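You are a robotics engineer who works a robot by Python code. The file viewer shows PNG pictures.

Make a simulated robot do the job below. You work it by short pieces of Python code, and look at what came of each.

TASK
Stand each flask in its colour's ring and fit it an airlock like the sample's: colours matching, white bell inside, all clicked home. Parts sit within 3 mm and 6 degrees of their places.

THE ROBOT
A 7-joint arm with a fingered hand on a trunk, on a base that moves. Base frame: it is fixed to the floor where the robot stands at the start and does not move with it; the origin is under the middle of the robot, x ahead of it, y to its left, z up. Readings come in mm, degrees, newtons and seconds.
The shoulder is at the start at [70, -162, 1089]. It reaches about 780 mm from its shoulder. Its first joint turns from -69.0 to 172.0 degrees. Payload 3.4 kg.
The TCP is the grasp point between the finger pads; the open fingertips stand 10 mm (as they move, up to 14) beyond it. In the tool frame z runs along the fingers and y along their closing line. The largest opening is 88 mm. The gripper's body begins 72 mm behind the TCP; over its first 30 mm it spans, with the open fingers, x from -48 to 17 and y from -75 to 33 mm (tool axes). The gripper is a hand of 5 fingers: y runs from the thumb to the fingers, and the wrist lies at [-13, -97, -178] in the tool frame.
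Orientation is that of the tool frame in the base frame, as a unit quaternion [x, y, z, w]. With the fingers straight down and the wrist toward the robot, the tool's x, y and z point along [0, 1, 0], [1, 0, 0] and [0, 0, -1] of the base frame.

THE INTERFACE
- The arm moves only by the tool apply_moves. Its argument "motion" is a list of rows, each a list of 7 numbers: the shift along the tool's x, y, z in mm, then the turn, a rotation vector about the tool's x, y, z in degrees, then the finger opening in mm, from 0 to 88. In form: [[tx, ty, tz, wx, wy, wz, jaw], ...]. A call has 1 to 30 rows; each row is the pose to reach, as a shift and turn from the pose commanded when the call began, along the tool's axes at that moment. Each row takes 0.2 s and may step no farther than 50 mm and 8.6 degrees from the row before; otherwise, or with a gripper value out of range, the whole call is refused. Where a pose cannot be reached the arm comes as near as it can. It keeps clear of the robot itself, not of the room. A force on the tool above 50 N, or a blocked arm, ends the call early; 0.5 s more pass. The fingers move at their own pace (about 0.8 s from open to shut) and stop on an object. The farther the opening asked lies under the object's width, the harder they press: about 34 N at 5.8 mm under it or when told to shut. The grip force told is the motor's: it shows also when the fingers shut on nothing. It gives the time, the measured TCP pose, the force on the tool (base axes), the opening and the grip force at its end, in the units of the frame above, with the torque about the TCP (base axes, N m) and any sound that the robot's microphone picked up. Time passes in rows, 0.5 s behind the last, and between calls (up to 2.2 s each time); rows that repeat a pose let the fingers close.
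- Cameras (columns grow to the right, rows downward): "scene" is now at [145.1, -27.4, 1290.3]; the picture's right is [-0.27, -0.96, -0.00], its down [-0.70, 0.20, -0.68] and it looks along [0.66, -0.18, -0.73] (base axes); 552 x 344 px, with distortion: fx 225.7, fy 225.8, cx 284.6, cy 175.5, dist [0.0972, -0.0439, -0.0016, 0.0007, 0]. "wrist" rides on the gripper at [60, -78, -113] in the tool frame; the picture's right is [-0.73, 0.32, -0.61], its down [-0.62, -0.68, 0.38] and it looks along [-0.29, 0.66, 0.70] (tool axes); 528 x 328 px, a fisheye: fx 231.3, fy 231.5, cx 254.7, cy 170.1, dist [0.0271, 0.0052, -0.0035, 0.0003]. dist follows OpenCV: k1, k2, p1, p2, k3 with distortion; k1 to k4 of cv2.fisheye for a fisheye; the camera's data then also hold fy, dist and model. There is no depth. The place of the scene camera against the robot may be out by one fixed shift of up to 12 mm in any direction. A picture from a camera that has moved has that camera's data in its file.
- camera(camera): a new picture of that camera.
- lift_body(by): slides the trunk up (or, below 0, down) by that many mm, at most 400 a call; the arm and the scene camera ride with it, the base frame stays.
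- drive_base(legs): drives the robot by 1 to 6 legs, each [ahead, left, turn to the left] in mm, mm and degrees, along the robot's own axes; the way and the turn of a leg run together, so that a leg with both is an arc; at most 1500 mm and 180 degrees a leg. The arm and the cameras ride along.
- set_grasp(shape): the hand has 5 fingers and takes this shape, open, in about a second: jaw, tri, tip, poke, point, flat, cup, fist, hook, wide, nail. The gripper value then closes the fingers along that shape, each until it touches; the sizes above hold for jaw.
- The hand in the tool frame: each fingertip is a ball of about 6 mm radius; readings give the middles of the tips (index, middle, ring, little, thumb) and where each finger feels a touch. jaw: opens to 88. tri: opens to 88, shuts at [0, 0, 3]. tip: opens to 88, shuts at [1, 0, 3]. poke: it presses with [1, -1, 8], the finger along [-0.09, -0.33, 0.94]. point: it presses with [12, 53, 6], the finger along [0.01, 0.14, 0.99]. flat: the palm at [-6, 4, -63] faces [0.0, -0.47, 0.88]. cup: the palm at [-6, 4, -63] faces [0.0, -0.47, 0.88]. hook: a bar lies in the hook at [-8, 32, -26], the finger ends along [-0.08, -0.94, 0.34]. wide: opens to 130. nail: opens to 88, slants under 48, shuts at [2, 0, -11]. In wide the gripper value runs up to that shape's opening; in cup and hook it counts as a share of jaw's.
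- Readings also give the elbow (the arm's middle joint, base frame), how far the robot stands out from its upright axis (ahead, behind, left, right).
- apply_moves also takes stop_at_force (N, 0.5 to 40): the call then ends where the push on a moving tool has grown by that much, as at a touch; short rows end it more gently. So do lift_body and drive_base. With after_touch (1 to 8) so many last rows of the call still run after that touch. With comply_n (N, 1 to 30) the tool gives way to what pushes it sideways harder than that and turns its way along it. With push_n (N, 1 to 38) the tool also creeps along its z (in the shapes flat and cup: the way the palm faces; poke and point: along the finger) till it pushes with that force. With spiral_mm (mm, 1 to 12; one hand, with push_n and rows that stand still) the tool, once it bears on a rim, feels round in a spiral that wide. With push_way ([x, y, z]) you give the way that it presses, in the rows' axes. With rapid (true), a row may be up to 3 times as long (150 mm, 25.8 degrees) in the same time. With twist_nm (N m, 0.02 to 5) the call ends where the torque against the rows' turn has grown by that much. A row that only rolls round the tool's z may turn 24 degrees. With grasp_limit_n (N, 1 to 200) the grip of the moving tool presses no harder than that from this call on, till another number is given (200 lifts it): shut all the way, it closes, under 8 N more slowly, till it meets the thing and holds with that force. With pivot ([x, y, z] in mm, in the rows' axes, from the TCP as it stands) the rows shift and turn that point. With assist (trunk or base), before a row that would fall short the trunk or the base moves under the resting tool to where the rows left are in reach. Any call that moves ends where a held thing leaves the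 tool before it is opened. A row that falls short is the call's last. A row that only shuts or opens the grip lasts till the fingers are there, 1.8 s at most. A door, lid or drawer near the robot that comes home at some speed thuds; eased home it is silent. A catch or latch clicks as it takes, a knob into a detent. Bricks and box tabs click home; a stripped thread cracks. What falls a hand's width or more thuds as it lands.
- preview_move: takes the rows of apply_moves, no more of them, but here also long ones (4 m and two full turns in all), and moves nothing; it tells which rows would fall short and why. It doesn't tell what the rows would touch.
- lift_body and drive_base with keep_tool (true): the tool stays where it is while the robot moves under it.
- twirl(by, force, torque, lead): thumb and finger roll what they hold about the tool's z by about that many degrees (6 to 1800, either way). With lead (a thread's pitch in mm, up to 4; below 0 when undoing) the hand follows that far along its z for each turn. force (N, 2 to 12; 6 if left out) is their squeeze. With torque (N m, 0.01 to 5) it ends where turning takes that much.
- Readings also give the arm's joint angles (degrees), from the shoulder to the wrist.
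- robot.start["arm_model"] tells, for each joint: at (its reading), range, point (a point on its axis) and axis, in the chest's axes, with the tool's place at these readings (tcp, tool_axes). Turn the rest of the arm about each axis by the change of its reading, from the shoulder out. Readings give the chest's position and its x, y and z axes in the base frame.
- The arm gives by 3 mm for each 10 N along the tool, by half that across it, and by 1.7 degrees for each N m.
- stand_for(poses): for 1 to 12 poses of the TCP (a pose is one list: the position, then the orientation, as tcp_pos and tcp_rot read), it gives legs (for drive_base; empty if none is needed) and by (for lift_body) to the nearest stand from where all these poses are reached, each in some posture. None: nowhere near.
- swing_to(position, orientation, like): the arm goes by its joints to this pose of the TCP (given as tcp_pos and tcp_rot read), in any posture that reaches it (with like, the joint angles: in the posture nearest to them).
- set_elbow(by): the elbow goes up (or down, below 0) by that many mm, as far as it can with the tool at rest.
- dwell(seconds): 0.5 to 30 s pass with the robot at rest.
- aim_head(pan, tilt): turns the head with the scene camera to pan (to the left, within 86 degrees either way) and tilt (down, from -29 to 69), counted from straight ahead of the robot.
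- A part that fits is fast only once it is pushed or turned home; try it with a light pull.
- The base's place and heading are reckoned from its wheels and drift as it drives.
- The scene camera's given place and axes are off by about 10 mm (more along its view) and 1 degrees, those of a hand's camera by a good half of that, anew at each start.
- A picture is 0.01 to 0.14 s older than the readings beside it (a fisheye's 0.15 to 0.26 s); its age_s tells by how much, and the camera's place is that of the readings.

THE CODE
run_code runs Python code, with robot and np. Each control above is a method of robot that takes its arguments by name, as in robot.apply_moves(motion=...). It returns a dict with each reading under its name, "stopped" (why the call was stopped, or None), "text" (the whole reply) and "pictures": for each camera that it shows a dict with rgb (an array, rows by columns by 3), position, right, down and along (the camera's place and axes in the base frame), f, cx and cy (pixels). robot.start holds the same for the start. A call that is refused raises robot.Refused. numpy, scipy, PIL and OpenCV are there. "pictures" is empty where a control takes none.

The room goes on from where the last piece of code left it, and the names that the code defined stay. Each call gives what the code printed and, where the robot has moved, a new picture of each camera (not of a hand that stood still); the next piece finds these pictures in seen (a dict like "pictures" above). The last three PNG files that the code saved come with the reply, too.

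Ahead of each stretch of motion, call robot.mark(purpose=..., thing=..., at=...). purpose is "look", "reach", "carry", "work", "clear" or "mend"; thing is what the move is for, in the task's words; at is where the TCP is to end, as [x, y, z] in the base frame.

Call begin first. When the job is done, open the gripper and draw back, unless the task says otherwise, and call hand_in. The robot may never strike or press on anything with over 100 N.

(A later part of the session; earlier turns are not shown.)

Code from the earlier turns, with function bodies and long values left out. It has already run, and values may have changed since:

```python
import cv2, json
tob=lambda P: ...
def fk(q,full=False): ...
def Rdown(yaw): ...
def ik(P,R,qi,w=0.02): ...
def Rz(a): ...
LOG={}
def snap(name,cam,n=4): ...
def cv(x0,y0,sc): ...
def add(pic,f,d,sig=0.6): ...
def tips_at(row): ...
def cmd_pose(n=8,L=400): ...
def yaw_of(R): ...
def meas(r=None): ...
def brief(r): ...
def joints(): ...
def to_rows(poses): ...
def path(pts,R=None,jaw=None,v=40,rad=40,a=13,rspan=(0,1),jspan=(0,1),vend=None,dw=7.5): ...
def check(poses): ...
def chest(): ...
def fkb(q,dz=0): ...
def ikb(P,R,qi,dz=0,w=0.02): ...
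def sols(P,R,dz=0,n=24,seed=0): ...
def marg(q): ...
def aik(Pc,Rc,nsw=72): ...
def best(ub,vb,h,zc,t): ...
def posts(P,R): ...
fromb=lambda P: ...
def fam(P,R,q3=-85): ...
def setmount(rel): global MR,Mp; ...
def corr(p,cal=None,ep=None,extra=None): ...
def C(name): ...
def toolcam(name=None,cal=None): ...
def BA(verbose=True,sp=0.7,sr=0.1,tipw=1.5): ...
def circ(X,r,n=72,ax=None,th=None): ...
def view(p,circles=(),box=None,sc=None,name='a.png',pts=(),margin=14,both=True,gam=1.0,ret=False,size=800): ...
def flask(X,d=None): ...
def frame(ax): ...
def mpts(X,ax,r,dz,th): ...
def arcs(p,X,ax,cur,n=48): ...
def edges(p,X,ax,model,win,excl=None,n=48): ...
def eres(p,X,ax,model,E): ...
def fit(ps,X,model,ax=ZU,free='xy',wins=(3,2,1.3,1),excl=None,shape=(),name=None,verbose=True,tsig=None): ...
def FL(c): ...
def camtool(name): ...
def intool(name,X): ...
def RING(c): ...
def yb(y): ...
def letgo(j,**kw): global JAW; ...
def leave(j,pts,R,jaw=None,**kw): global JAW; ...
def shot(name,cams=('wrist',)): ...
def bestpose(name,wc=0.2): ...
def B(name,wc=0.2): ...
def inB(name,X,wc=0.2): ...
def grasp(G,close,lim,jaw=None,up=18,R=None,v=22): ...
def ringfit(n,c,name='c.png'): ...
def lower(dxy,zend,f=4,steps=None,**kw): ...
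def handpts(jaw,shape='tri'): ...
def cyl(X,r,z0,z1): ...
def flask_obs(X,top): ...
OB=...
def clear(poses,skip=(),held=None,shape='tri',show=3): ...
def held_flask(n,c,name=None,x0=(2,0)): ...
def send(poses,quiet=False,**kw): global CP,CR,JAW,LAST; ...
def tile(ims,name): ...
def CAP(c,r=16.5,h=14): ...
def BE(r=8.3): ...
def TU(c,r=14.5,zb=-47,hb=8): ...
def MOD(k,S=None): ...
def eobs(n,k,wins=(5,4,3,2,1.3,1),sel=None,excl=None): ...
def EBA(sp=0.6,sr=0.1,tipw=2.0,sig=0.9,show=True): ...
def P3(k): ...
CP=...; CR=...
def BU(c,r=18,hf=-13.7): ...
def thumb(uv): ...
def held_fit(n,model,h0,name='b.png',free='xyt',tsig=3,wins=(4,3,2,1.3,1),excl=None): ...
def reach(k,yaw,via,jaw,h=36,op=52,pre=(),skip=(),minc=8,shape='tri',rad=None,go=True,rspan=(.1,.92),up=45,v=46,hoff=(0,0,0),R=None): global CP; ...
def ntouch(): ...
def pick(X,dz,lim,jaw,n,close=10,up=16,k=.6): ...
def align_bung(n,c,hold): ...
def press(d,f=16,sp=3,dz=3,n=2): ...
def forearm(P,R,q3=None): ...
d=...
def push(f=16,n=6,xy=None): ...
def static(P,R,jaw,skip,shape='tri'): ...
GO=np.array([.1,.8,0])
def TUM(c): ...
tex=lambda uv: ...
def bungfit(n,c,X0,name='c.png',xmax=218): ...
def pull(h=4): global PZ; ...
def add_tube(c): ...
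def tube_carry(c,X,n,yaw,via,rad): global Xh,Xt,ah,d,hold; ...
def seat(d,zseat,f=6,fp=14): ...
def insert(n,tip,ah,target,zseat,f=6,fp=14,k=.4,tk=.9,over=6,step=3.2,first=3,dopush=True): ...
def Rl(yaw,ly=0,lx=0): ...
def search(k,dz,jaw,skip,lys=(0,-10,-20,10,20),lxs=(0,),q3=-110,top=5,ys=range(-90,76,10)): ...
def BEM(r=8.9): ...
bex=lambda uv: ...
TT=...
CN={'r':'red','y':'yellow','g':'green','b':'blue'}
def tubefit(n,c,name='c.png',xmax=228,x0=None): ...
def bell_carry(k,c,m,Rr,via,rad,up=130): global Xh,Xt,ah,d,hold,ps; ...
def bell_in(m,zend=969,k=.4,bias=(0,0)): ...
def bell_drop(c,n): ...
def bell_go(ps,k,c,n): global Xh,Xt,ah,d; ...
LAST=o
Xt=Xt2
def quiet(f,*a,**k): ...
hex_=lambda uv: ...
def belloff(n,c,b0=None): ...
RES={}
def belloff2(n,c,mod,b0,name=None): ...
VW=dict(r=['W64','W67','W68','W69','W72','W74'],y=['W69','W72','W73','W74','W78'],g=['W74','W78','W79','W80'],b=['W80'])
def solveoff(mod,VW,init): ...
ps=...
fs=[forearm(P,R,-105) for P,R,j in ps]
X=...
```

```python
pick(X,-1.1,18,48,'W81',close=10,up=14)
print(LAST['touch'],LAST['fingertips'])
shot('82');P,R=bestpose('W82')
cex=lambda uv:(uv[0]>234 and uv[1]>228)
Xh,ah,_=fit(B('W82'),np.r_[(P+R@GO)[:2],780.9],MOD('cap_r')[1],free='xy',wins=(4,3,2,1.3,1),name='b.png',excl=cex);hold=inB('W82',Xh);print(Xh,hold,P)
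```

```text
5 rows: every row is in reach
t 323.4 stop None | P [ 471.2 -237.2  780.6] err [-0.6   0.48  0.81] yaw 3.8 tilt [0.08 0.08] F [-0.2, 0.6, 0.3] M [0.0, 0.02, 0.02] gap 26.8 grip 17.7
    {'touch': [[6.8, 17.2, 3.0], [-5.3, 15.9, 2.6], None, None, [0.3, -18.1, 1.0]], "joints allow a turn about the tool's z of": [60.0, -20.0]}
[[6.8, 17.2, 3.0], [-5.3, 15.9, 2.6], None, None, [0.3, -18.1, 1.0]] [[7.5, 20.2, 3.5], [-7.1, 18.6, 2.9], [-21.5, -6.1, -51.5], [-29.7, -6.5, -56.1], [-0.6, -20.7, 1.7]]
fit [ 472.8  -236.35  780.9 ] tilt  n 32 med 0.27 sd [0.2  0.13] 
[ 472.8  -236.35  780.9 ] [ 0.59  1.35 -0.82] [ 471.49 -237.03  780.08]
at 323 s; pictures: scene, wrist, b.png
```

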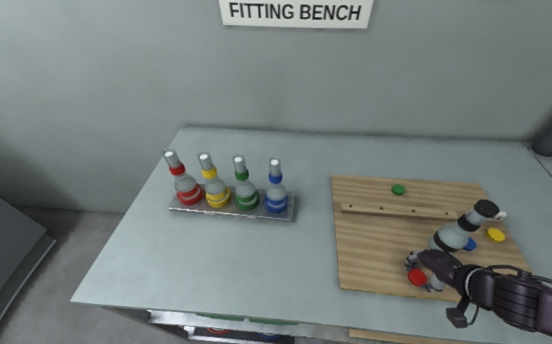

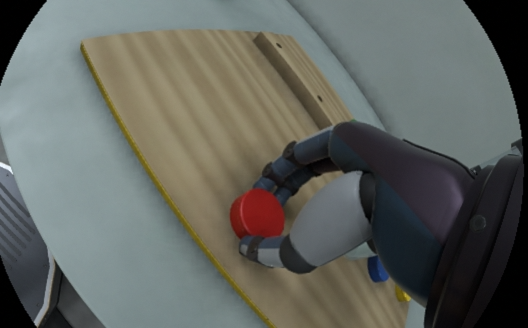

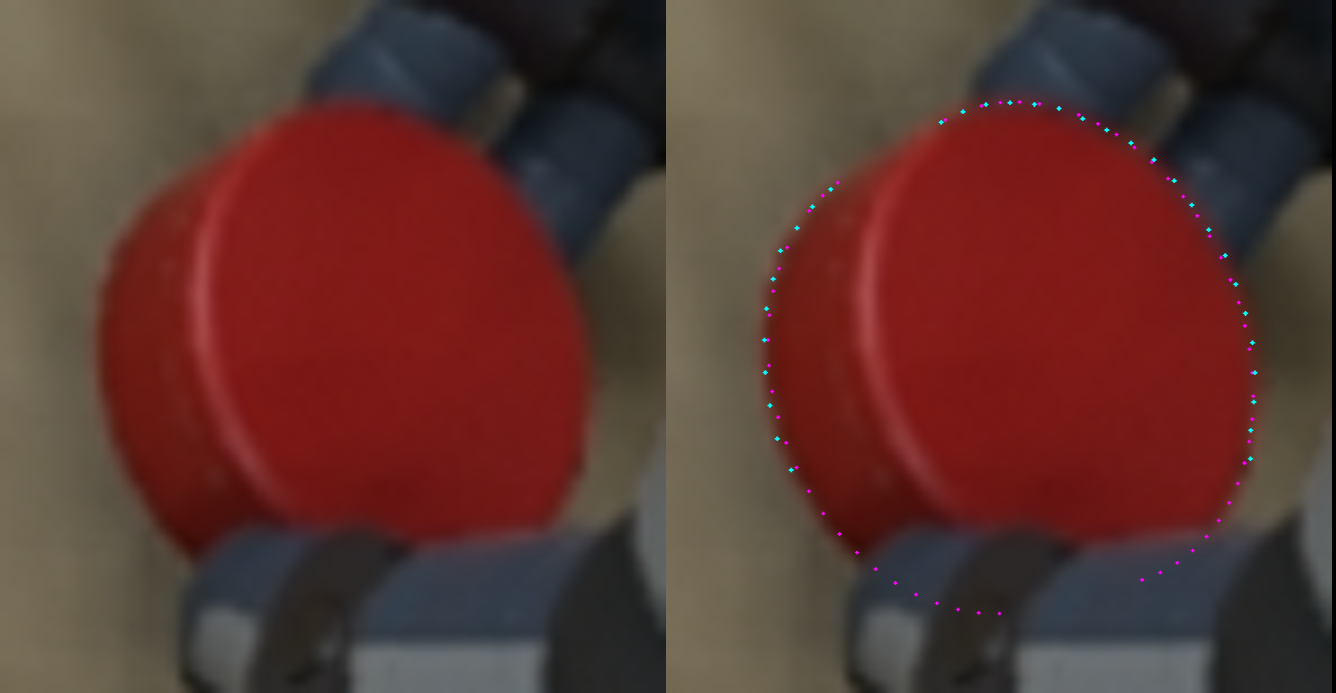

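```python
HC=np.array([[11*np.cos(t),11*np.sin(t)+1,5,7] for t in np.arange(8)*np.pi/4])
def cap_plan(c,yaw,via,rad,up,rs=(.15,.85),gap=7,q3=-105,R=None):
    Rr=yb(yaw) if R is None else R;T=TT[c]+[0,0,gap+11.7]-Rr@hold
    ps=path([CP+[0,0,up]]+[fromb(v) for v in via]+[T+[0,0,22],T],Rr,v=47,a=12,rad=rad,vend=4,rspan=rs)
    ok=check(ps);cl=clear(ps[:-3],skip=('cap_'+c,),held=HC,show=5)
    fs=[forearm(P_,R_,q3) for P_,R_,j in ps];print('forearm',min(f[0] for f in fs),'q4',[int(f[1][3]) for f in fs],'q6',[int(f[1][5]) for f in fs])
    return ps,ok and cl>8
def cap_go(ps,c,n):
    global Xh,ah,Xt,d
    robot.mark(purpose='carry',thing='%s cap'%CN[c],at=[float(ps[-1][0][0]),float(ps[-1][0][1]),961])
    send(ps);joints();shot(n);m='W'+n;OB.pop('cap_'+c)
    P,R=bestpose(m);Xh,ah,_=fit(B(m),P+R@hold,MOD('cap_'+c)[1],free='xy',wins=(4,3,2,1.3,1),name='b.png',excl=cex);print(inB(m,Xh))
    Xt,_,_=fit(B(m),TT[c],TUM(c)[:2]+[(18,-65.3,'near',c+'i',.2)],free='xy',excl=lambda uv:uv[0]>227,name='c.png',wins=(3,2,1.3,1))
    d=Xt-Xh;print('pose',bestpose(m,0)[0],'cmd',CP,'shift',d)
ps,ok=cap_plan('r',46,[[620,20,880],[655,220,1002]],[40,80,70,19],55)
if ok: cap_go(ps,'r','83')
```

```text
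24 rows: every row is in reach
clearance [('fl_r', 21.7, 20, [11.0, 1.0, 5.0]), ('fl_b', 26.8, 11, [0.0, 12.0, 5.0]), ('fl_y', 28.2, 17, [-11.0, 1.0, 5.0]), ('fl_g', 29.7, 14, [-11.0, 1.0, 5.0]), ('sample', 36.3, 0, [-37.0, 26.0, -45.0])]
forearm 115.1 q4 [129, 131, 135, 137, 137, 136, 136, 135, 133, 130, 126, 120, 113, 106, 99, 92, 84, 77, 71, 65, 61, 59, 59, 59] q6 [-25, -23, -24, -33, -41, -48, -53, -58, -61, -63, -63, -62, -61, -58, -57, -55, -54, -53, -53, -53, -52, -52, -52, -51]
t 328.6 stop None | P [812.2 294.  971.9] err [ 2.78 -0.82 -3.28] yaw 29.7 tilt [-0.4  -0.69] F [0.4, 0.6, -0.7] M [-0.01, 0.02, 0.04] gap 25.4 grip 18.1
    {'touch': [[6.0, 16.6, 2.5], [-7.0, 16.2, 3.3], None, None, [-0.5, -18.4, 2.2]], "joints allow a turn about the tool's z of": [30.0, -20.0]}
   q [91.1, -0.3, -88.8, 58.5, 66.7, -61.0, 38.7] elbow [552.8, 13.8, 1157.5] chest [204.2, 122.0, 1155.0] base [165.1, 117.5, 4.0] tips [[7.7, 19.3, 3.5], [-7.8, 18.8, 3.4], [-21.3, -3.0, -55.4], [-31.2, -5.2, -59.0], [-1.0, -22.0, 2.2]]
fit [812.99 293.89 973.32] tilt  n 29 med 0.21 sd [0.18 0.15] 
[-0.62  1.32 -0.81]
fit [809.63 296.68 957.3 ] tilt  n 36 med 0.27 sd [0.15 0.21] 
pose [812.06 293.5  971.86] cmd [809.42 294.82 975.18] shift [ -3.37   2.79 -16.02]
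at 329 s; pictures: scene, wrist, b.png, c.png
```

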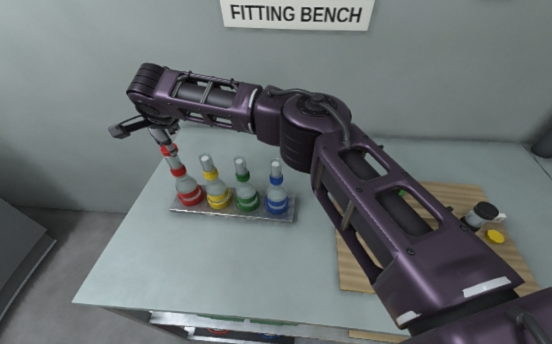

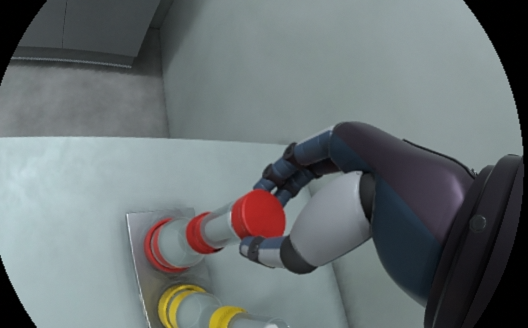

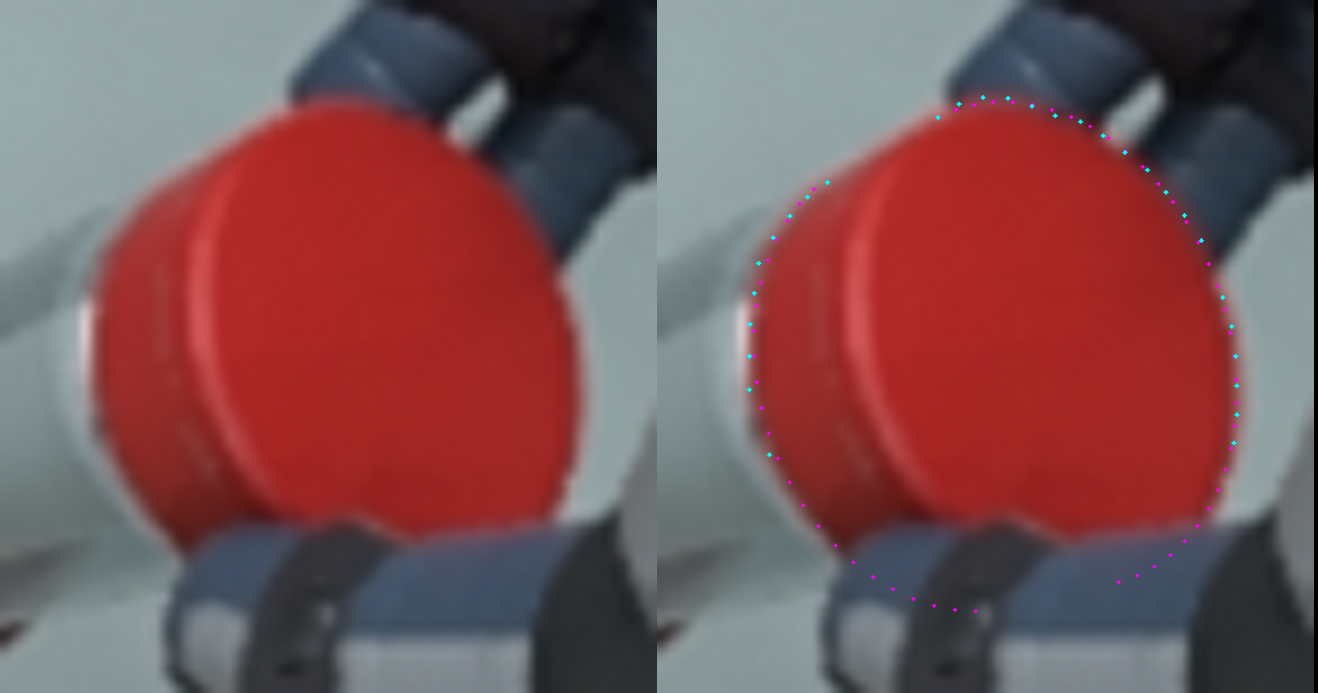

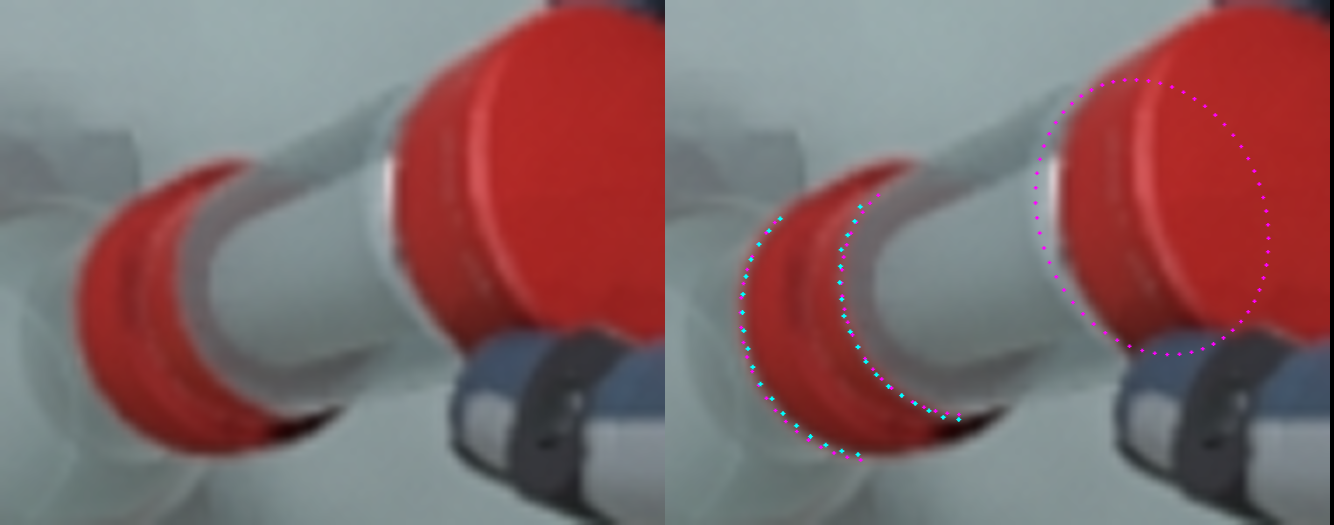

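```python
robot.mark(purpose='work',thing='red cap',at=[809.,296.,961.])
Rm=bestpose('W83')[1]
h=insert('W83',Xh-[0,0,11.7],-Rm[:,2],Xt,961.1,f=5,first=1.5,step=2.6,dopush=False,tk=.7,k=.4)
shot('84')
P,R=bestpose('W84',0);hold=inB('W83',Xh)
Xq,aq,_=fit(B('W84'),bestpose('W84')[0]+R@hold,MOD('cap_r')[1],free='xy',wins=(4,3,2,1.3,1),name='b.png',excl=cex);print(inB('W84',Xq),P)
Xt2,_,_=fit(B('W84'),Xt,TUM('r')[1:2]+[(18,-65.3,'near','ri',.2)],free='xy',excl=lambda uv:uv[0]>227,name='c.png',wins=(3,2,1.3,1))
```

```text
shift [-2.37  2.18] turn [ 0.44 -0.3   0.  ]
t 331.1 stop stopped in row 10: the force on the tool changed by as much as was asked; the commanded pose now lies on the row's line, as far along as the tool got | P [808.4 296.5 960.7] err [ 1.15 -0.69 -0.86] yaw 29.6 tilt [-0.16 -0.04] F [0.6, -0.4, -0.4] M [0.0, 0.05, 0.01] gap 25.4 grip 17.6
    {'touch': [[6.7, 17.0, 3.0], [-6.2, 16.5, 5.4], None, None, [-1.7, -17.4, 1.4]], "joints allow a turn about the tool's z of": [40.0, -20.0], 'stopped in row 10': "the force on the tool changed by as much as was asked; the commanded pose now lies on the row's line, as far along as the tool got"}
z 960.7 expected 961.1 HEARD None
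fit [810.05 296.37 961.23] tilt  n 30 med 0.32 sd [0.2  0.14] 
[-0.86  1.71 -0.81] [808.36 296.05 960.13]
fit [809.2  295.92 957.3 ] tilt  n 35 med 0.34 sd [0.23 0.19]
at 331 s; pictures: scene, wrist, b.png, c.png
```

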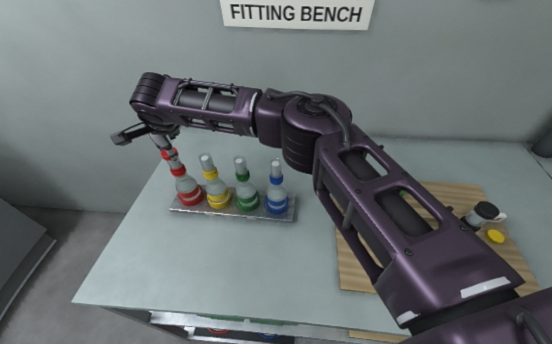

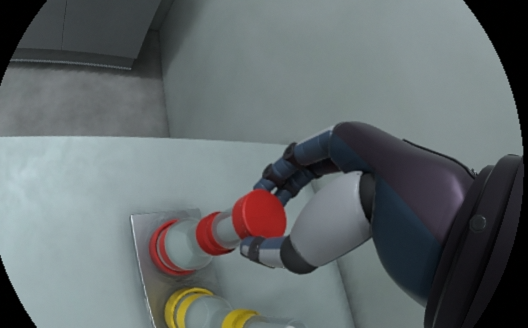

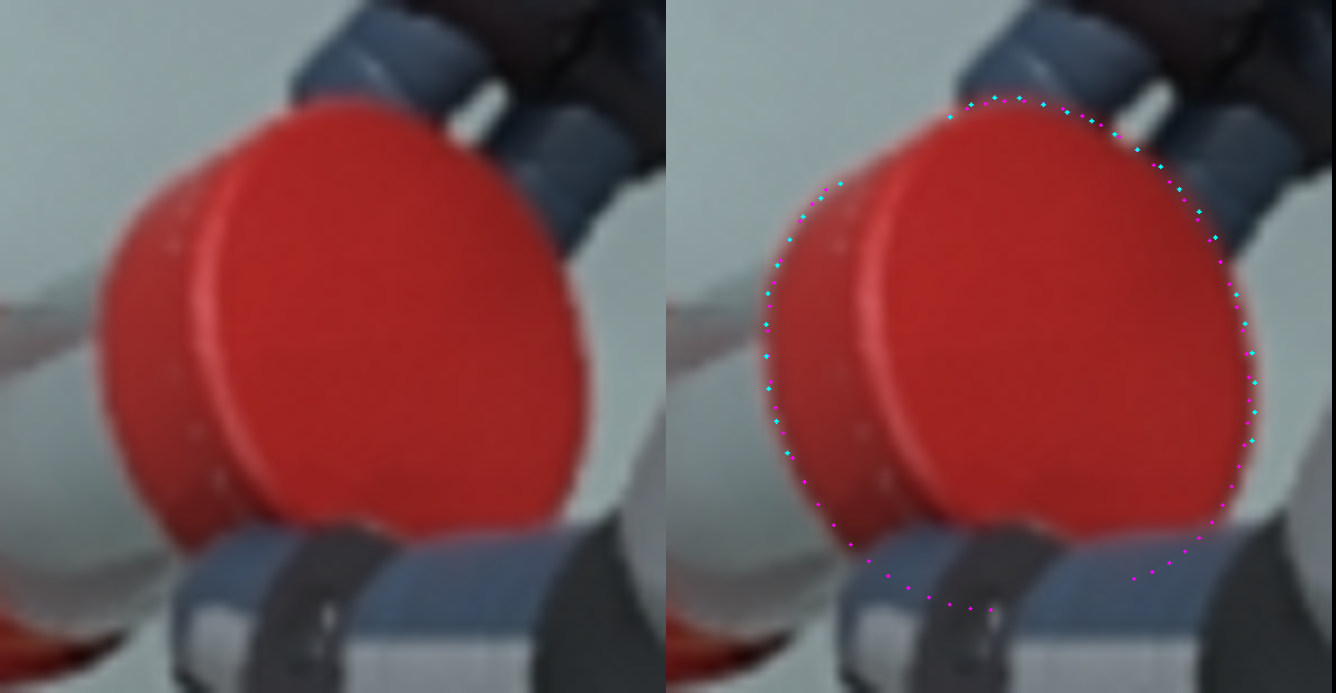

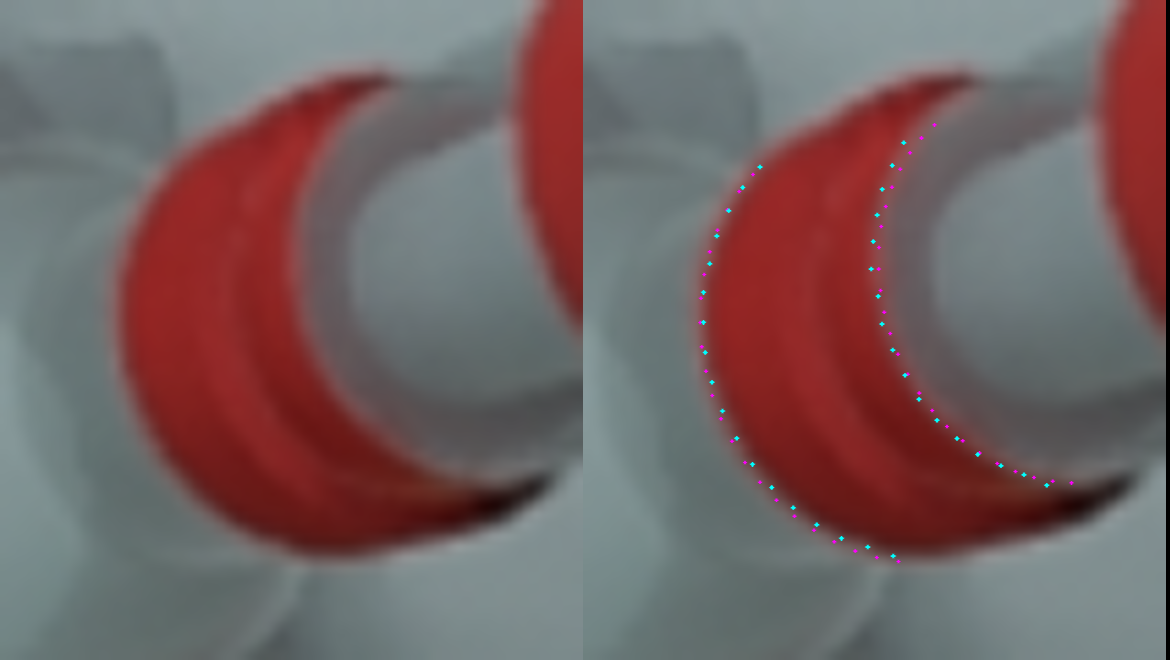

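```python
C0=CP.copy()
push(16,6)
print(LAST['text'])
```

```text
t 332.6 stop None | P [807.3 298.  957.8] err [-0.2   0.79  7.97] yaw 30.0 tilt [0.19 0.55] F [1.7, -0.3, 15.8] M [0.02, -0.09, 0.01] gap 26.1 grip 18.1
    {'mean force': [1.67, -0.92, 12.09], 'touch': [[5.5, 16.9, 3.5], [-6.7, 16.8, 3.1], None, None, [-0.9, -18.1, 2.2]], "joints allow a turn about the tool's z of": [40.0, -20.0], 'heard': 'snap'}
took 1.5 cmd [807.5  297.21 949.83] HEARD snap
clock: 332.6
tcp_pos: [807.3, 298.0, 957.8]
tcp_rot: [0.5, 0.866, 0.005, -0.001]
contact_force: [1.7, -0.3, 15.8]
mean force: [1.67, -0.92, 12.09]
moment: [0.02, -0.09, 0.01]
finger_gap: 26.1
gripper_force: 18.1
shape: tri
fingertips: [[7.7, 19.3, 3.5], [-7.8, 18.8, 3.4], [-21.3, -3.0, -55.4], [-31.2, -5.2, -59.0], [-1.0, -22.0, 2.2]]
touch: [[5.5, 16.9, 3.5], [-6.7, 16.8, 3.1], -, -, [-0.9, -18.1, 2.2]]
joint angles: [90.1, 0.0, -90.9, 59.8, 65.8, -57.9, 41.1]
elbow: [550.7, 14.0, 1152.6]
joints allow a turn about the tool's z of: [40.0, -20.0]
trunk travel left (down, up): [-637.0, 303.0]
robot x, y, heading: [165.1, 117.5, 4.0]
stands out: [705.0, 260.0, 261.0, 261.0]
chest position: [201.7, 119.4, 1155.8]
chest axes: [[0.997, 0.0703, -0.032], [-0.0703, 0.9975, 0.0], [0.0319, 0.0023, 0.9995]]
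head pan, tilt: [-15.7, 46.9]
heard: snap
at 333 s; pictures: scene, wrist
```

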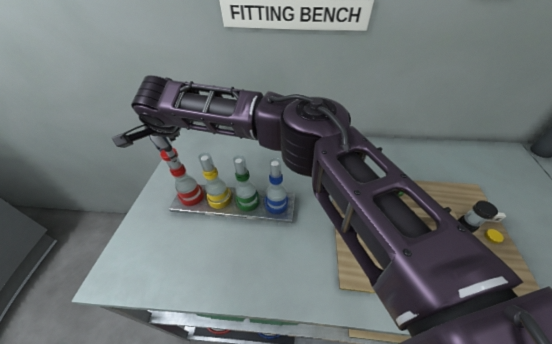

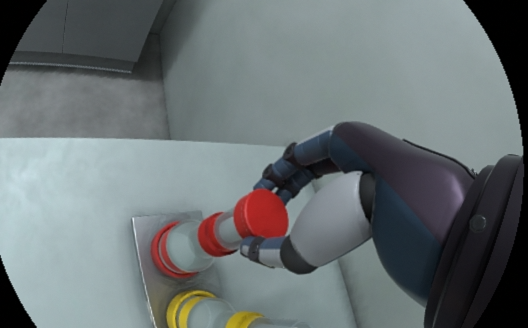

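```python
pull(5.5);print(PZ,CP)
shot('85')
Xq,aq,_=fit(B('W85'),bestpose('W85')[0]+bestpose('W85')[1]@hold,MOD('cap_r')[1],free='xy',wins=(4,3,2,1.3,1),name='b.png',excl=cex);print(inB('W85',Xq))
```

```text
t 333.5 stop None | P [808.  297.6 962. ] err [ 0.5   0.39 -1.3 ] yaw 29.9 tilt [-0.34  0.33] F [0.0, -0.2, -2.1] M [0.01, -0.04, 0.0] gap 24.7 grip 17.9
    {'mean force': [0.21, 0.22, -1.2], 'touch': [[6.0, 16.8, 2.3], [-5.5, 16.9, 5.6], None, None, [-1.1, -18.4, 1.8]], "joints allow a turn about the tool's z of": [40.0, -20.0]}
[807.5  297.21 957.8 ] [807.5  297.21 963.3 ]
fit [810.19 297.68 962.98] tilt  n 29 med 0.28 sd [0.24 0.17] 
[-0.64  1.79 -0.81]
at 334 s; pictures: scene, wrist, b.png
```

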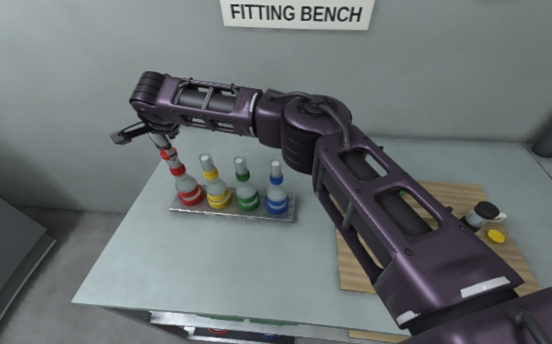

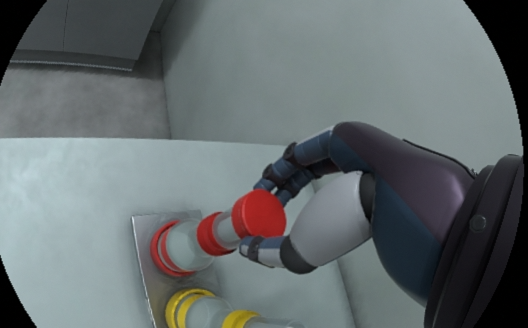

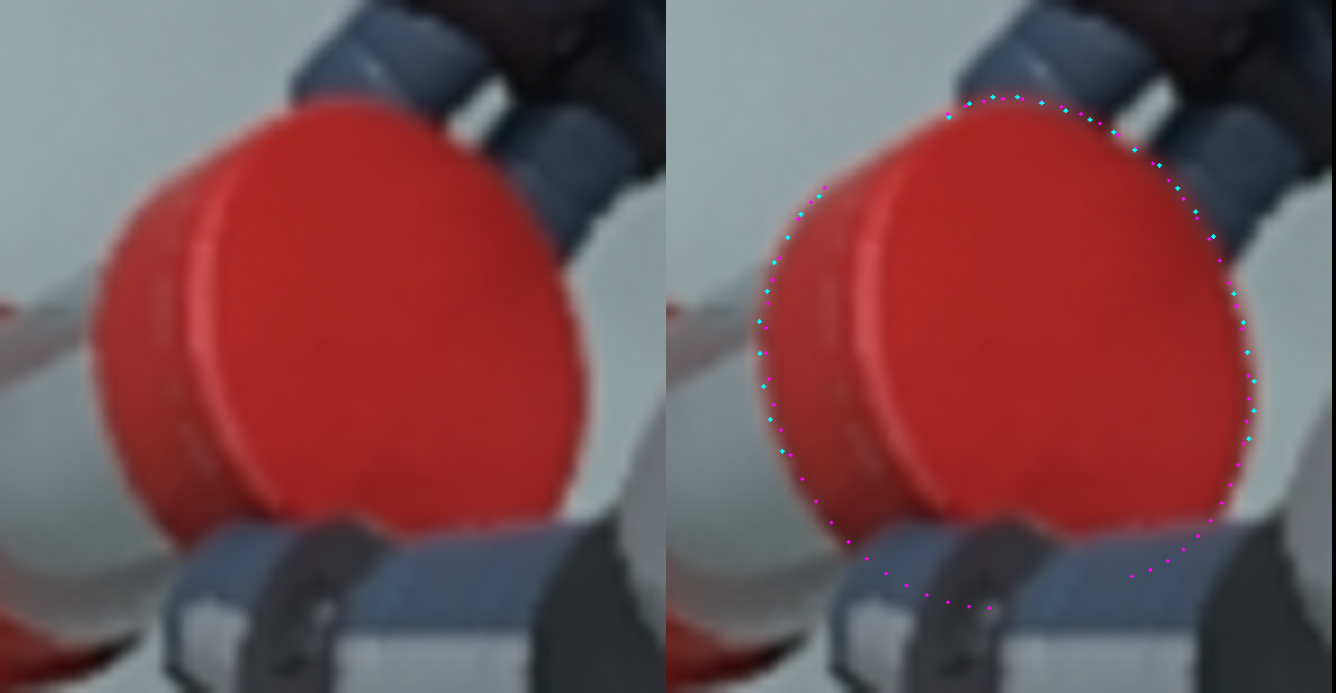

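```python
def table(k,jaw,ys,dz=-1,q3=-105,ly=0):
    print(k,'jaw',jaw)
    for y in ys:
        R=Rl(y,ly);P=P3(k)-R@GO+[0,0,dz];c=static(P,R,jaw,[k]);fa=forearm(P,R,q3)
        print('  ',y,c,None if fa is None else (fa[0],fa[1].astype(int).tolist()))
table('cap_g',48,range(-50,41,10))
table('cap_b',46,range(-20,41,5))
table('cap_y',42,range(-60,41,10))
ims=[]
for n,bx in [('W70',(270,170,400,328)),('W66',(200,270,330,328)),('W81',(330,230,430,328))]:
    p=LOG[n];ims.append(cv2.resize(p['rgb'][bx[1]:bx[3],bx[0]:bx[2]],None,fx=4,fy=4,interpolation=cv2.INTER_CUBIC))
tile(ims,'a.png')
print([k for k in LOG])
```

```text
cap_g jaw 48
   -50 (38, 'rack') (49.4, [74, 65, -106, 80, 45, -63, 108])
   -40 (34, 'rack') (39.9, [73, 68, -105, 82, 42, -56, 101])
   -30 (30, 'rack') (30.9, [74, 70, -106, 83, 41, -49, 94])
   -20 (28, 'rack') (20.4, [73, 73, -105, 83, 42, -41, 84])
   -10 (26, 'rack') (11.3, [72, 74, -105, 82, 45, -33, 72])
   0 (25, 'rack') (4.5, [71, 75, -104, 80, 54, -25, 55])
   10 (26, 'rack') (-0.0, [70, 75, -104, 76, 74, -19, 27])
   20 (27, 'rack') (0.7, [72, 74, -106, 71, 105, -18, -11])
   30 (29, 'rack') (4.0, [71, 73, -106, 66, 132, -23, -45])
   40 (32, 'rack') (8.3, [71, 71, -106, 59, 146, -31, -67])
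cap_b jaw 46
   -20 (8, 'sample') (33.1, [55, 101, -105, 101, 16, -25, 104])
   -15 (13, 'sample') (38.6, [54, 101, -105, 100, 13, -20, 102])
   -10 (18, 'sample') (44.0, [54, 101, -105, 98, 11, -16, 101])
   -5 (19, 'rack') (49.2, [53, 101, -105, 97, 7, -11, 100])
   0 (19, 'rack') (54.3, [52, 101, -104, 95, 0, -6, 104])
   5 (19, 'rack') (59.1, [54, 101, -106, 93, -16, -1, 115])
   10 (20, 'rack') (63.8, [53, 101, -105, 90, -164, -4, -101])
   15 (20, 'rack') (68.3, [51, 100, -104, 88, -169, -9, -99])
   20 (19, 'rack') (72.5, [53, 100, -106, 85, -175, -14, -98])
   25 (17, 'sample') (76.5, [52, 99, -105, 83, -175, -19, -100])
   30 (15, 'sample') (80.3, [54, 98, -106, 80, -179, -23, -101])
   35 (13, 'sample') (83.8, [51, 97, -104, 77, -179, -28, -104])
   40 (10, 'sample') (87.1, [53, 96, -105, 74, 178, -33, -106])
cap_y jaw 42
   -60 (7, 'sample') (7.5, [60, 93, -104, 84, 44, -44, 108])
   -50 (8, 'sign') (22.3, [63, 94, -107, 84, 41, -36, 102])
   -40 (4, 'sign') (38.9, [56, 96, -104, 84, 39, -27, 97])
   -30 (2, 'sign') (56.0, [56, 96, -105, 82, 39, -18, 88])
   -20 (1, 'sign') (73.1, [55, 96, -106, 78, 50, -8, 70])
   -10 (1, 'sign') (89.7, [54, 96, -106, 74, 151, -4, -39])
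   0 (2, 'sign') (105.0, [51, 95, -105, 69, -174, -14, -81])
   10 (1, 'sign') (116.9, [46, 93, -102, 62, -169, -24, -92])
   20 (1, 'sign') (124.0, [50, 90, -107, 54, -170, -36, -98])
   30 (2, 'sign') (124.6, [46, 86, -105, 45, -170, -47, -104])
   40 (4, 'sign') (115.0, [44, 79, -106, 30, -170, -61, -110])
['S0', 'W0', 'S1', 'W1', 'W2', 'S2', 'W3', 'S3', 'W4', 'S4', 'W5', 'S5', 'W6', 'W7', 'W8', 'S8', 'W9', 'W10', 'W11', 'S11', 'W12', 'W13', 'S13', 'W14', 'W15', 'S15', 'W16', 'W17', 'S17', 'W18', 'W19', 'S19', 'W20', 'W21', 'S21', 'W22', 'W23', 'W24', 'S24', 'W25', 'W26', 'S26', 'W27', 'W28', 'W29', 'W30', 'S30', 'W31', 'W32', 'W33', 'W34', 'S34', 'W35', 'W36', 'W37', 'W38', 'S38', 'W39', 'W40', 'W41', 'W42', 'S42', 'W43', 'W44', 'S44', 'W45', 'W46', 'W47', 'W48', 'S48', 'W49', 'W50', 'W51', 'W52', 'S52', 'W53', 'W54', 'W55', 'W56', 'S56', 'W57', 'W58', 'W59', 'W60', 'S60', 'W61', 'W62', 'W63', 'W64', 'S64', 'W65', 'W66', 'W67', 'W68', 'W69', 'W70', 'W71', 'W72', 'W73', 'W74', 'W75', 'W76', 'W77', 'W78', 'W79', 'W80', 'W81', 'W82', 'W83', 'W84', 'W85']
at 334 s; pictures: a.png
```

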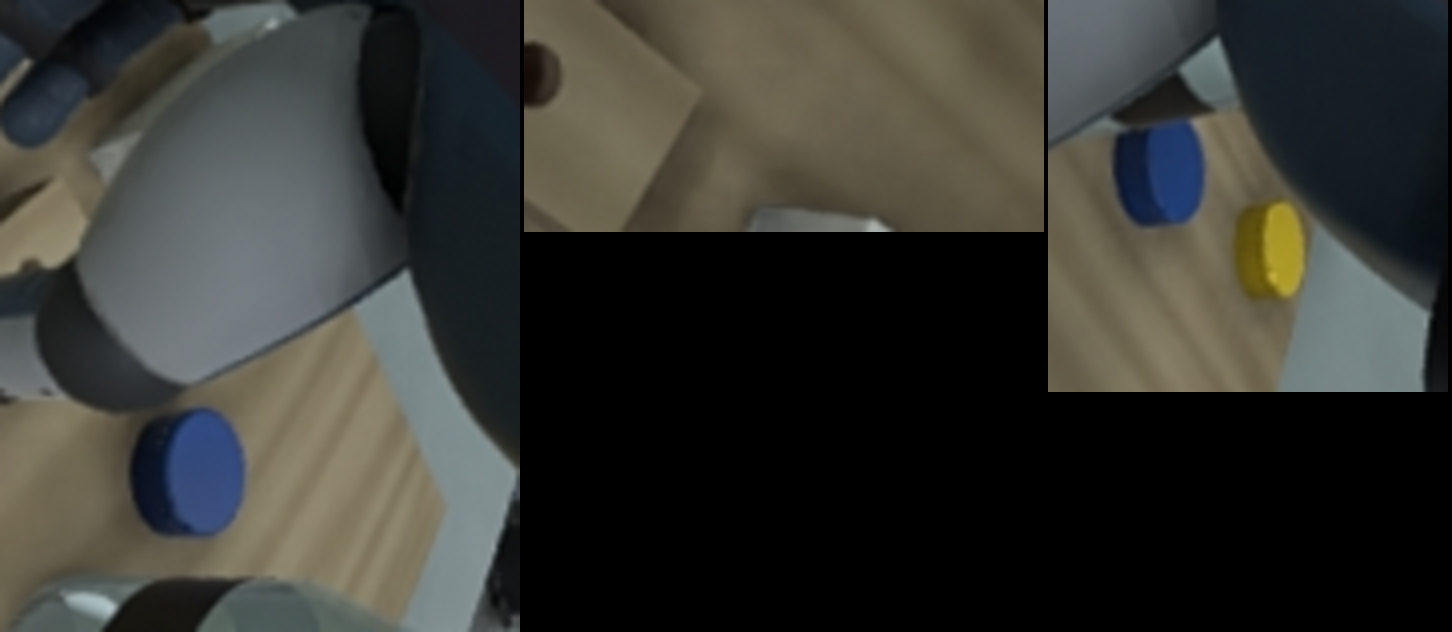

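```python
def capped(c):
    cs=OB['fl_'+c];OB['fl_'+c]=cs+[(TT[c][:2].copy(),18,949,963)]
capped('r')
pre=[PZ+[0,0,3],PZ+[0,0,1.5]]
ps=reach('cap_g',-40,[[715,215,1012],[775,60,885],[779,-115,842]],48,h=28,op=48,pre=pre,go=False,rad=[30,60,80,28],up=50,rspan=(.3,.94))
fs=[forearm(P,R,-100) for P,R,j in ps];print(min(f[0] for f in fs),[int(f[1][5]) for f in fs])
if check(ps) and clear(ps,skip=('fl_r',),show=5)>12:
    robot.mark(purpose='clear',thing='red cap',at=[float(x) for x in pre[-1]])
    send(ps[:3]);print(LAST.get('heard'))
    robot.mark(purpose='reach',thing='green cap',at=[float(x) for x in P3('cap_g')])
    send(ps[3:]);joints();shot('86',('wrist','scene'))
    X,_,_=fit(B('W86'),P3('cap_g'),MOD('cap_g')[1],free='xy',wins=(5,3,2,1.3,1),name='b.png',excl=cex);print(X,P3('cap_g'),bestpose('W86',0)[0],CP)
```

```text
26 rows: every row is in reach
clearance [('fl_r', -7.0, 0, [0.0, -11.0, 2.0]), ('cap_g', 20.8, 25, [7.0, 30.0, 3.0]), ('rack', 40.9, 25, [0.0, -30.0, 2.0])]
53.2 [-53, -53, -53, -54, -55, -56, -57, -57, -56, -57, -60, -64, -66, -68, -68, -69, -69, -68, -68, -68, -68, -67, -64, -62, -61, -61]
26 rows: every row is in reach
clearance [('cap_g', 20.8, 25, [7.0, 30.0, 3.0]), ('rack', 40.9, 25, [0.0, -30.0, 2.0]), ('fl_b', 42.7, 11, [0.0, -30.0, 2.0]), ('fl_y', 42.7, 6, [0.0, -30.0, 2.0]), ('fl_g', 43.4, 8, [0.0, -30.0, 2.0])]
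t 336.1 stop None | P [807.4 297.8 959.1] err [-0.1   0.59 -0.2 ] yaw 29.9 tilt [-0.44  0.39] F [0.1, 0.7, 0.7] M [0.03, 0.01, 0.0] gap 48.2 grip 0.0
    {"joints allow a turn about the tool's z of": [40.0, -20.0]}
None
t 341.1 stop None | P [ 713.  -328.1  808.3] err [-2.28 -1.25 -0.59] yaw -56.2 tilt [0.11 0.03] F [0.5, 0.6, 0.6] M [-0.03, 0.01, -0.01] gap 48.2 grip 0.1
    {"joints allow a turn about the tool's z of": [60.0, -40.0]}
   q [70.9, 71.1, -96.2, 86.4, 42.4, -61.7, 97.2] elbow [384.6, -311.2, 1107.8] chest [202.9, 119.1, 1156.3] base [165.1, 117.5, 4.0] tips [[7.3, 29.6, 2.5], [-6.6, 29.2, 2.1], [-21.7, -5.2, -47.1], [-30.5, -7.3, -51.9], [0.1, -30.0, 3.1]]
fit [ 714.74 -327.26  780.89] tilt  n 38 med 0.12 sd [0.12 0.1 ] 
[ 714.74 -327.26  780.89] [ 715.81 -327.46  780.89] [ 712.67 -327.34  808.2 ] [ 715.28 -326.85  808.89]
at 341 s; pictures: scene, wrist, b.png
```

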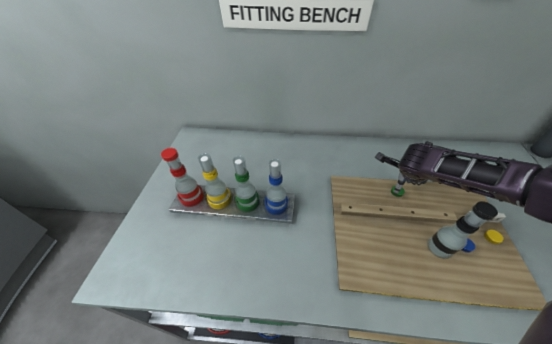

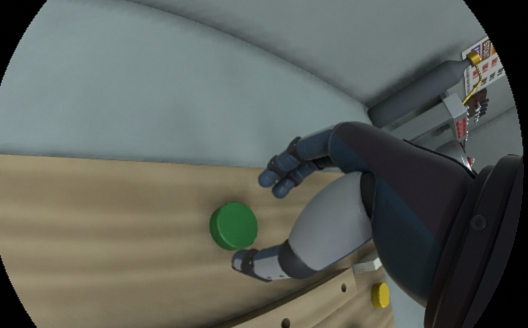

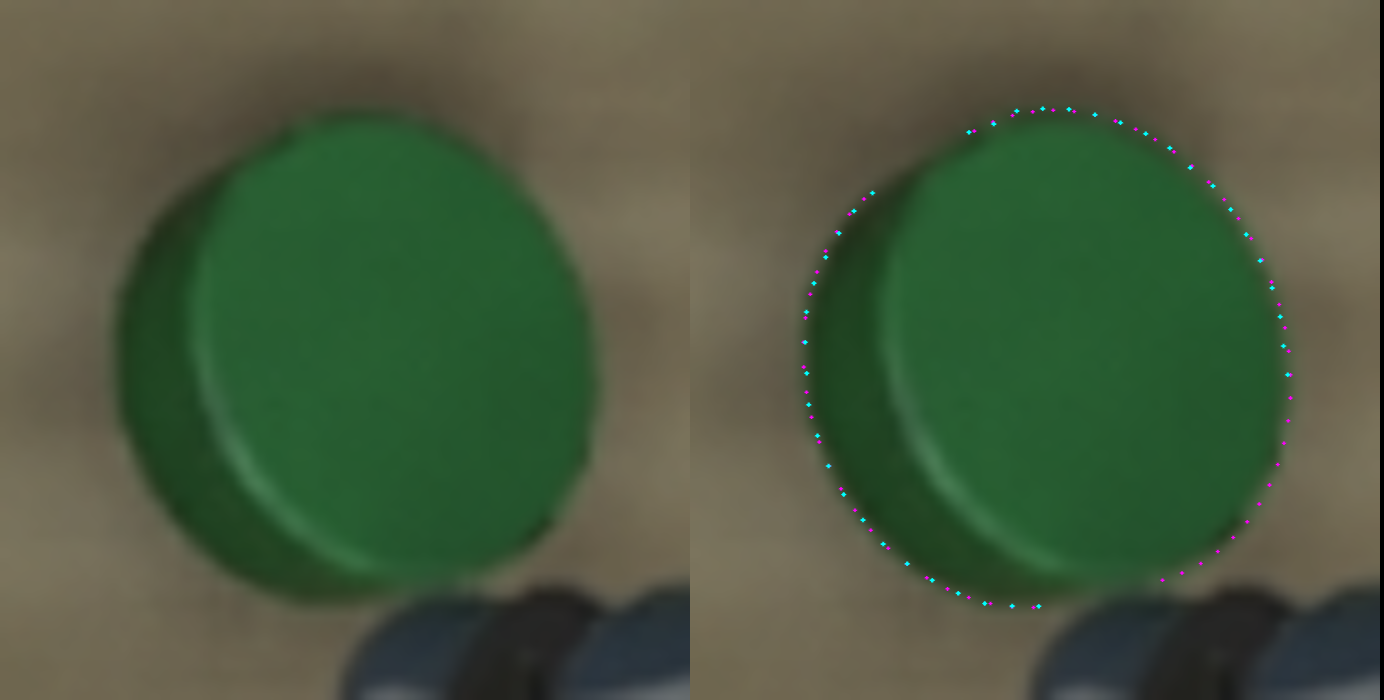

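```python
G=X-CR@GO+[0,0,-1.3];print(forearm(G,CR))
pick(X,-1.3,18,48,'W86',close=10,up=14)
shot('87');P,R=bestpose('W87')
Xh,ah,_=fit(B('W87'),np.r_[(P+R@GO)[:2],780.9],MOD('cap_g')[1],free='xy',wins=(4,3,2,1.3,1),name='b.png',excl=cex);hold=inB('W87',Xh);print(Xh,hold,P)
ps,ok=cap_plan('g',34,[[770,50,900],[725,200,1005]],[45,70,50,19],55,rs=(.1,.8),gap=8,q3=-98)
```

```text
(35.7, array([ 66.,  68., -95.,  82.,  41., -58.,  99.]))
5 rows: every row is in reach
t 344.3 stop None | P [ 714.9 -327.3  778.2] err [-0.88 -0.93 -1.39] yaw -56.2 tilt [-0.21  0.3 ] F [0.4, 0.1, 0.1] M [-0.02, 0.02, 0.0] gap 26.7 grip 17.9
    {'touch': [[6.2, 16.3, 3.5], [-6.7, 16.1, 3.3], None, None, [0.1, -17.7, 1.0]], "joints allow a turn about the tool's z of": [60.0, -40.0]}
fit [ 715.38 -326.6   780.9 ] tilt  n 30 med 0.40 sd [0.14 0.24] 
[ 715.38 -326.6   780.9 ] [-0.37  0.45 -1.79] [ 715.44 -326.02  779.11]
22 rows: every row is in reach
clearance [('fl_g', 19.9, 18, [11.0, 1.0, 5.0]), ('fl_b', 31.0, 14, [-0.0, -10.0, 5.0]), ('rack', 41.2, 0, [2.0, -26.0, -22.0]), ('fl_y', 58.5, 18, [7.0, 16.0, 3.0]), ('sample', 86.7, 0, [-13.0, -97.0, -178.0])]
forearm 40.3 q4 [83, 85, 88, 94, 98, 101, 104, 107, 109, 110, 111, 110, 109, 107, 106, 105, 103, 102, 101, 101, 101, 101] q6 [-59, -61, -65, -67, -68, -68, -69, -69, -68, -68, -68, -66, -65, -63, -64, -65, -66, -66, -66, -66, -66, -66]
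at 344 s; pictures: scene, wrist, b.png
```

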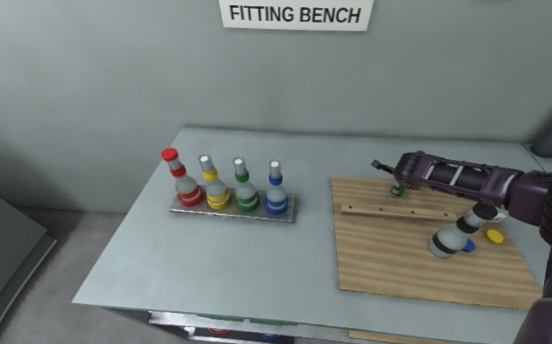

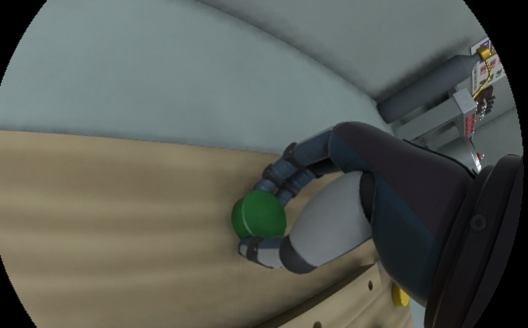

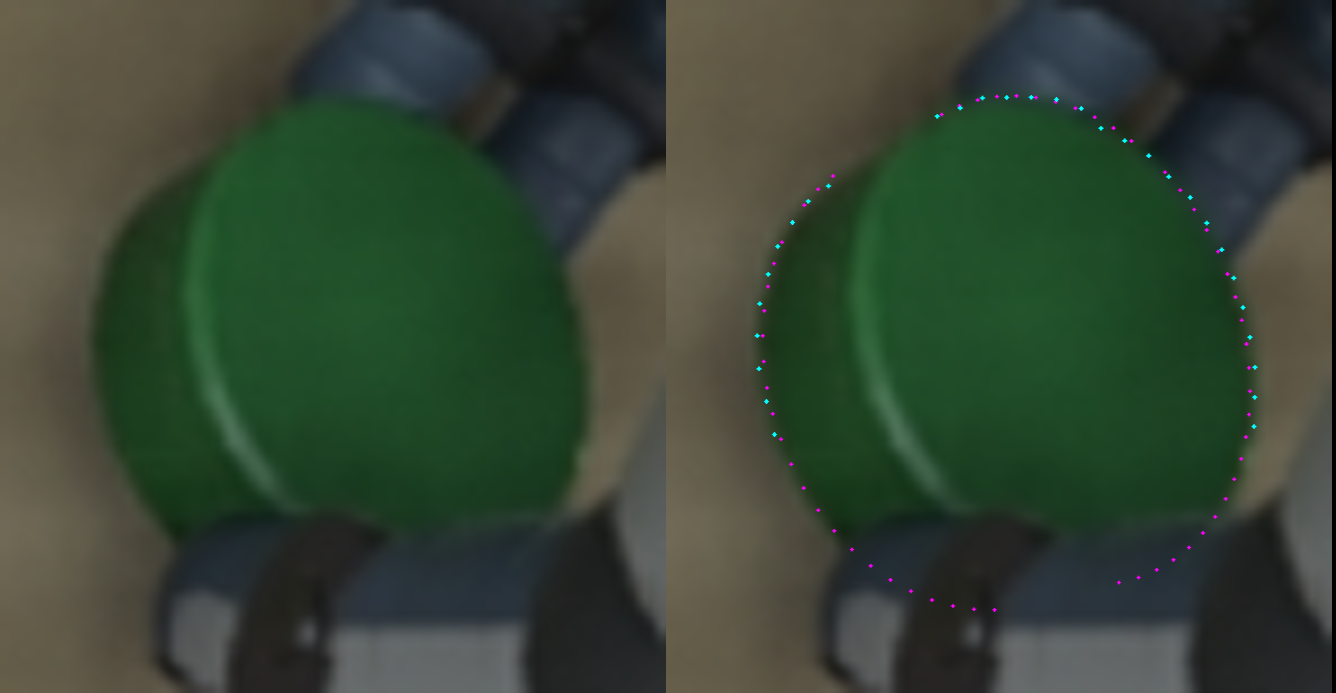

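```python
if ok: cap_go(ps,'g','88')
```

```text
t 349.6 stop None | P [759.8 132.5 975.1] err [ 0.54 -0.72 -0.11] yaw 17.8 tilt [-0.19  0.14] F [1.1, 0.0, 0.1] M [0.0, -0.01, -0.01] gap 24.1 grip 18.1
    {'touch': [[5.0, 16.4, 2.7], [-6.0, 15.6, 3.2], None, None, [-0.5, -17.6, 2.1]], "joints allow a turn about the tool's z of": [80.0, -80.0]}
   q [92.3, 31.3, -90.2, 101.3, 58.5, -70.4, 61.9] elbow [531.1, -153.0, 1162.1] chest [204.3, 120.6, 1155.4] base [165.1, 117.5, 4.0] tips [[7.0, 18.5, 4.1], [-7.3, 18.8, 2.7], [-20.3, -3.1, -55.3], [-31.3, -5.0, -59.0], [0.5, -21.7, 1.1]]
fit [762.14 131.28 977.36] tilt  n 29 med 0.35 sd [0.22 0.14] 
[-1.79  1.93 -1.8 ]
fit [759.92 132.66 957.3 ] tilt  n 36 med 0.29 sd [0.17 0.22] 
pose [759.87 132.19 975.65] cmd [759.26 133.22 975.21] shift [ -2.22   1.38 -20.06]
at 350 s; pictures: scene, wrist, b.png, c.png
```

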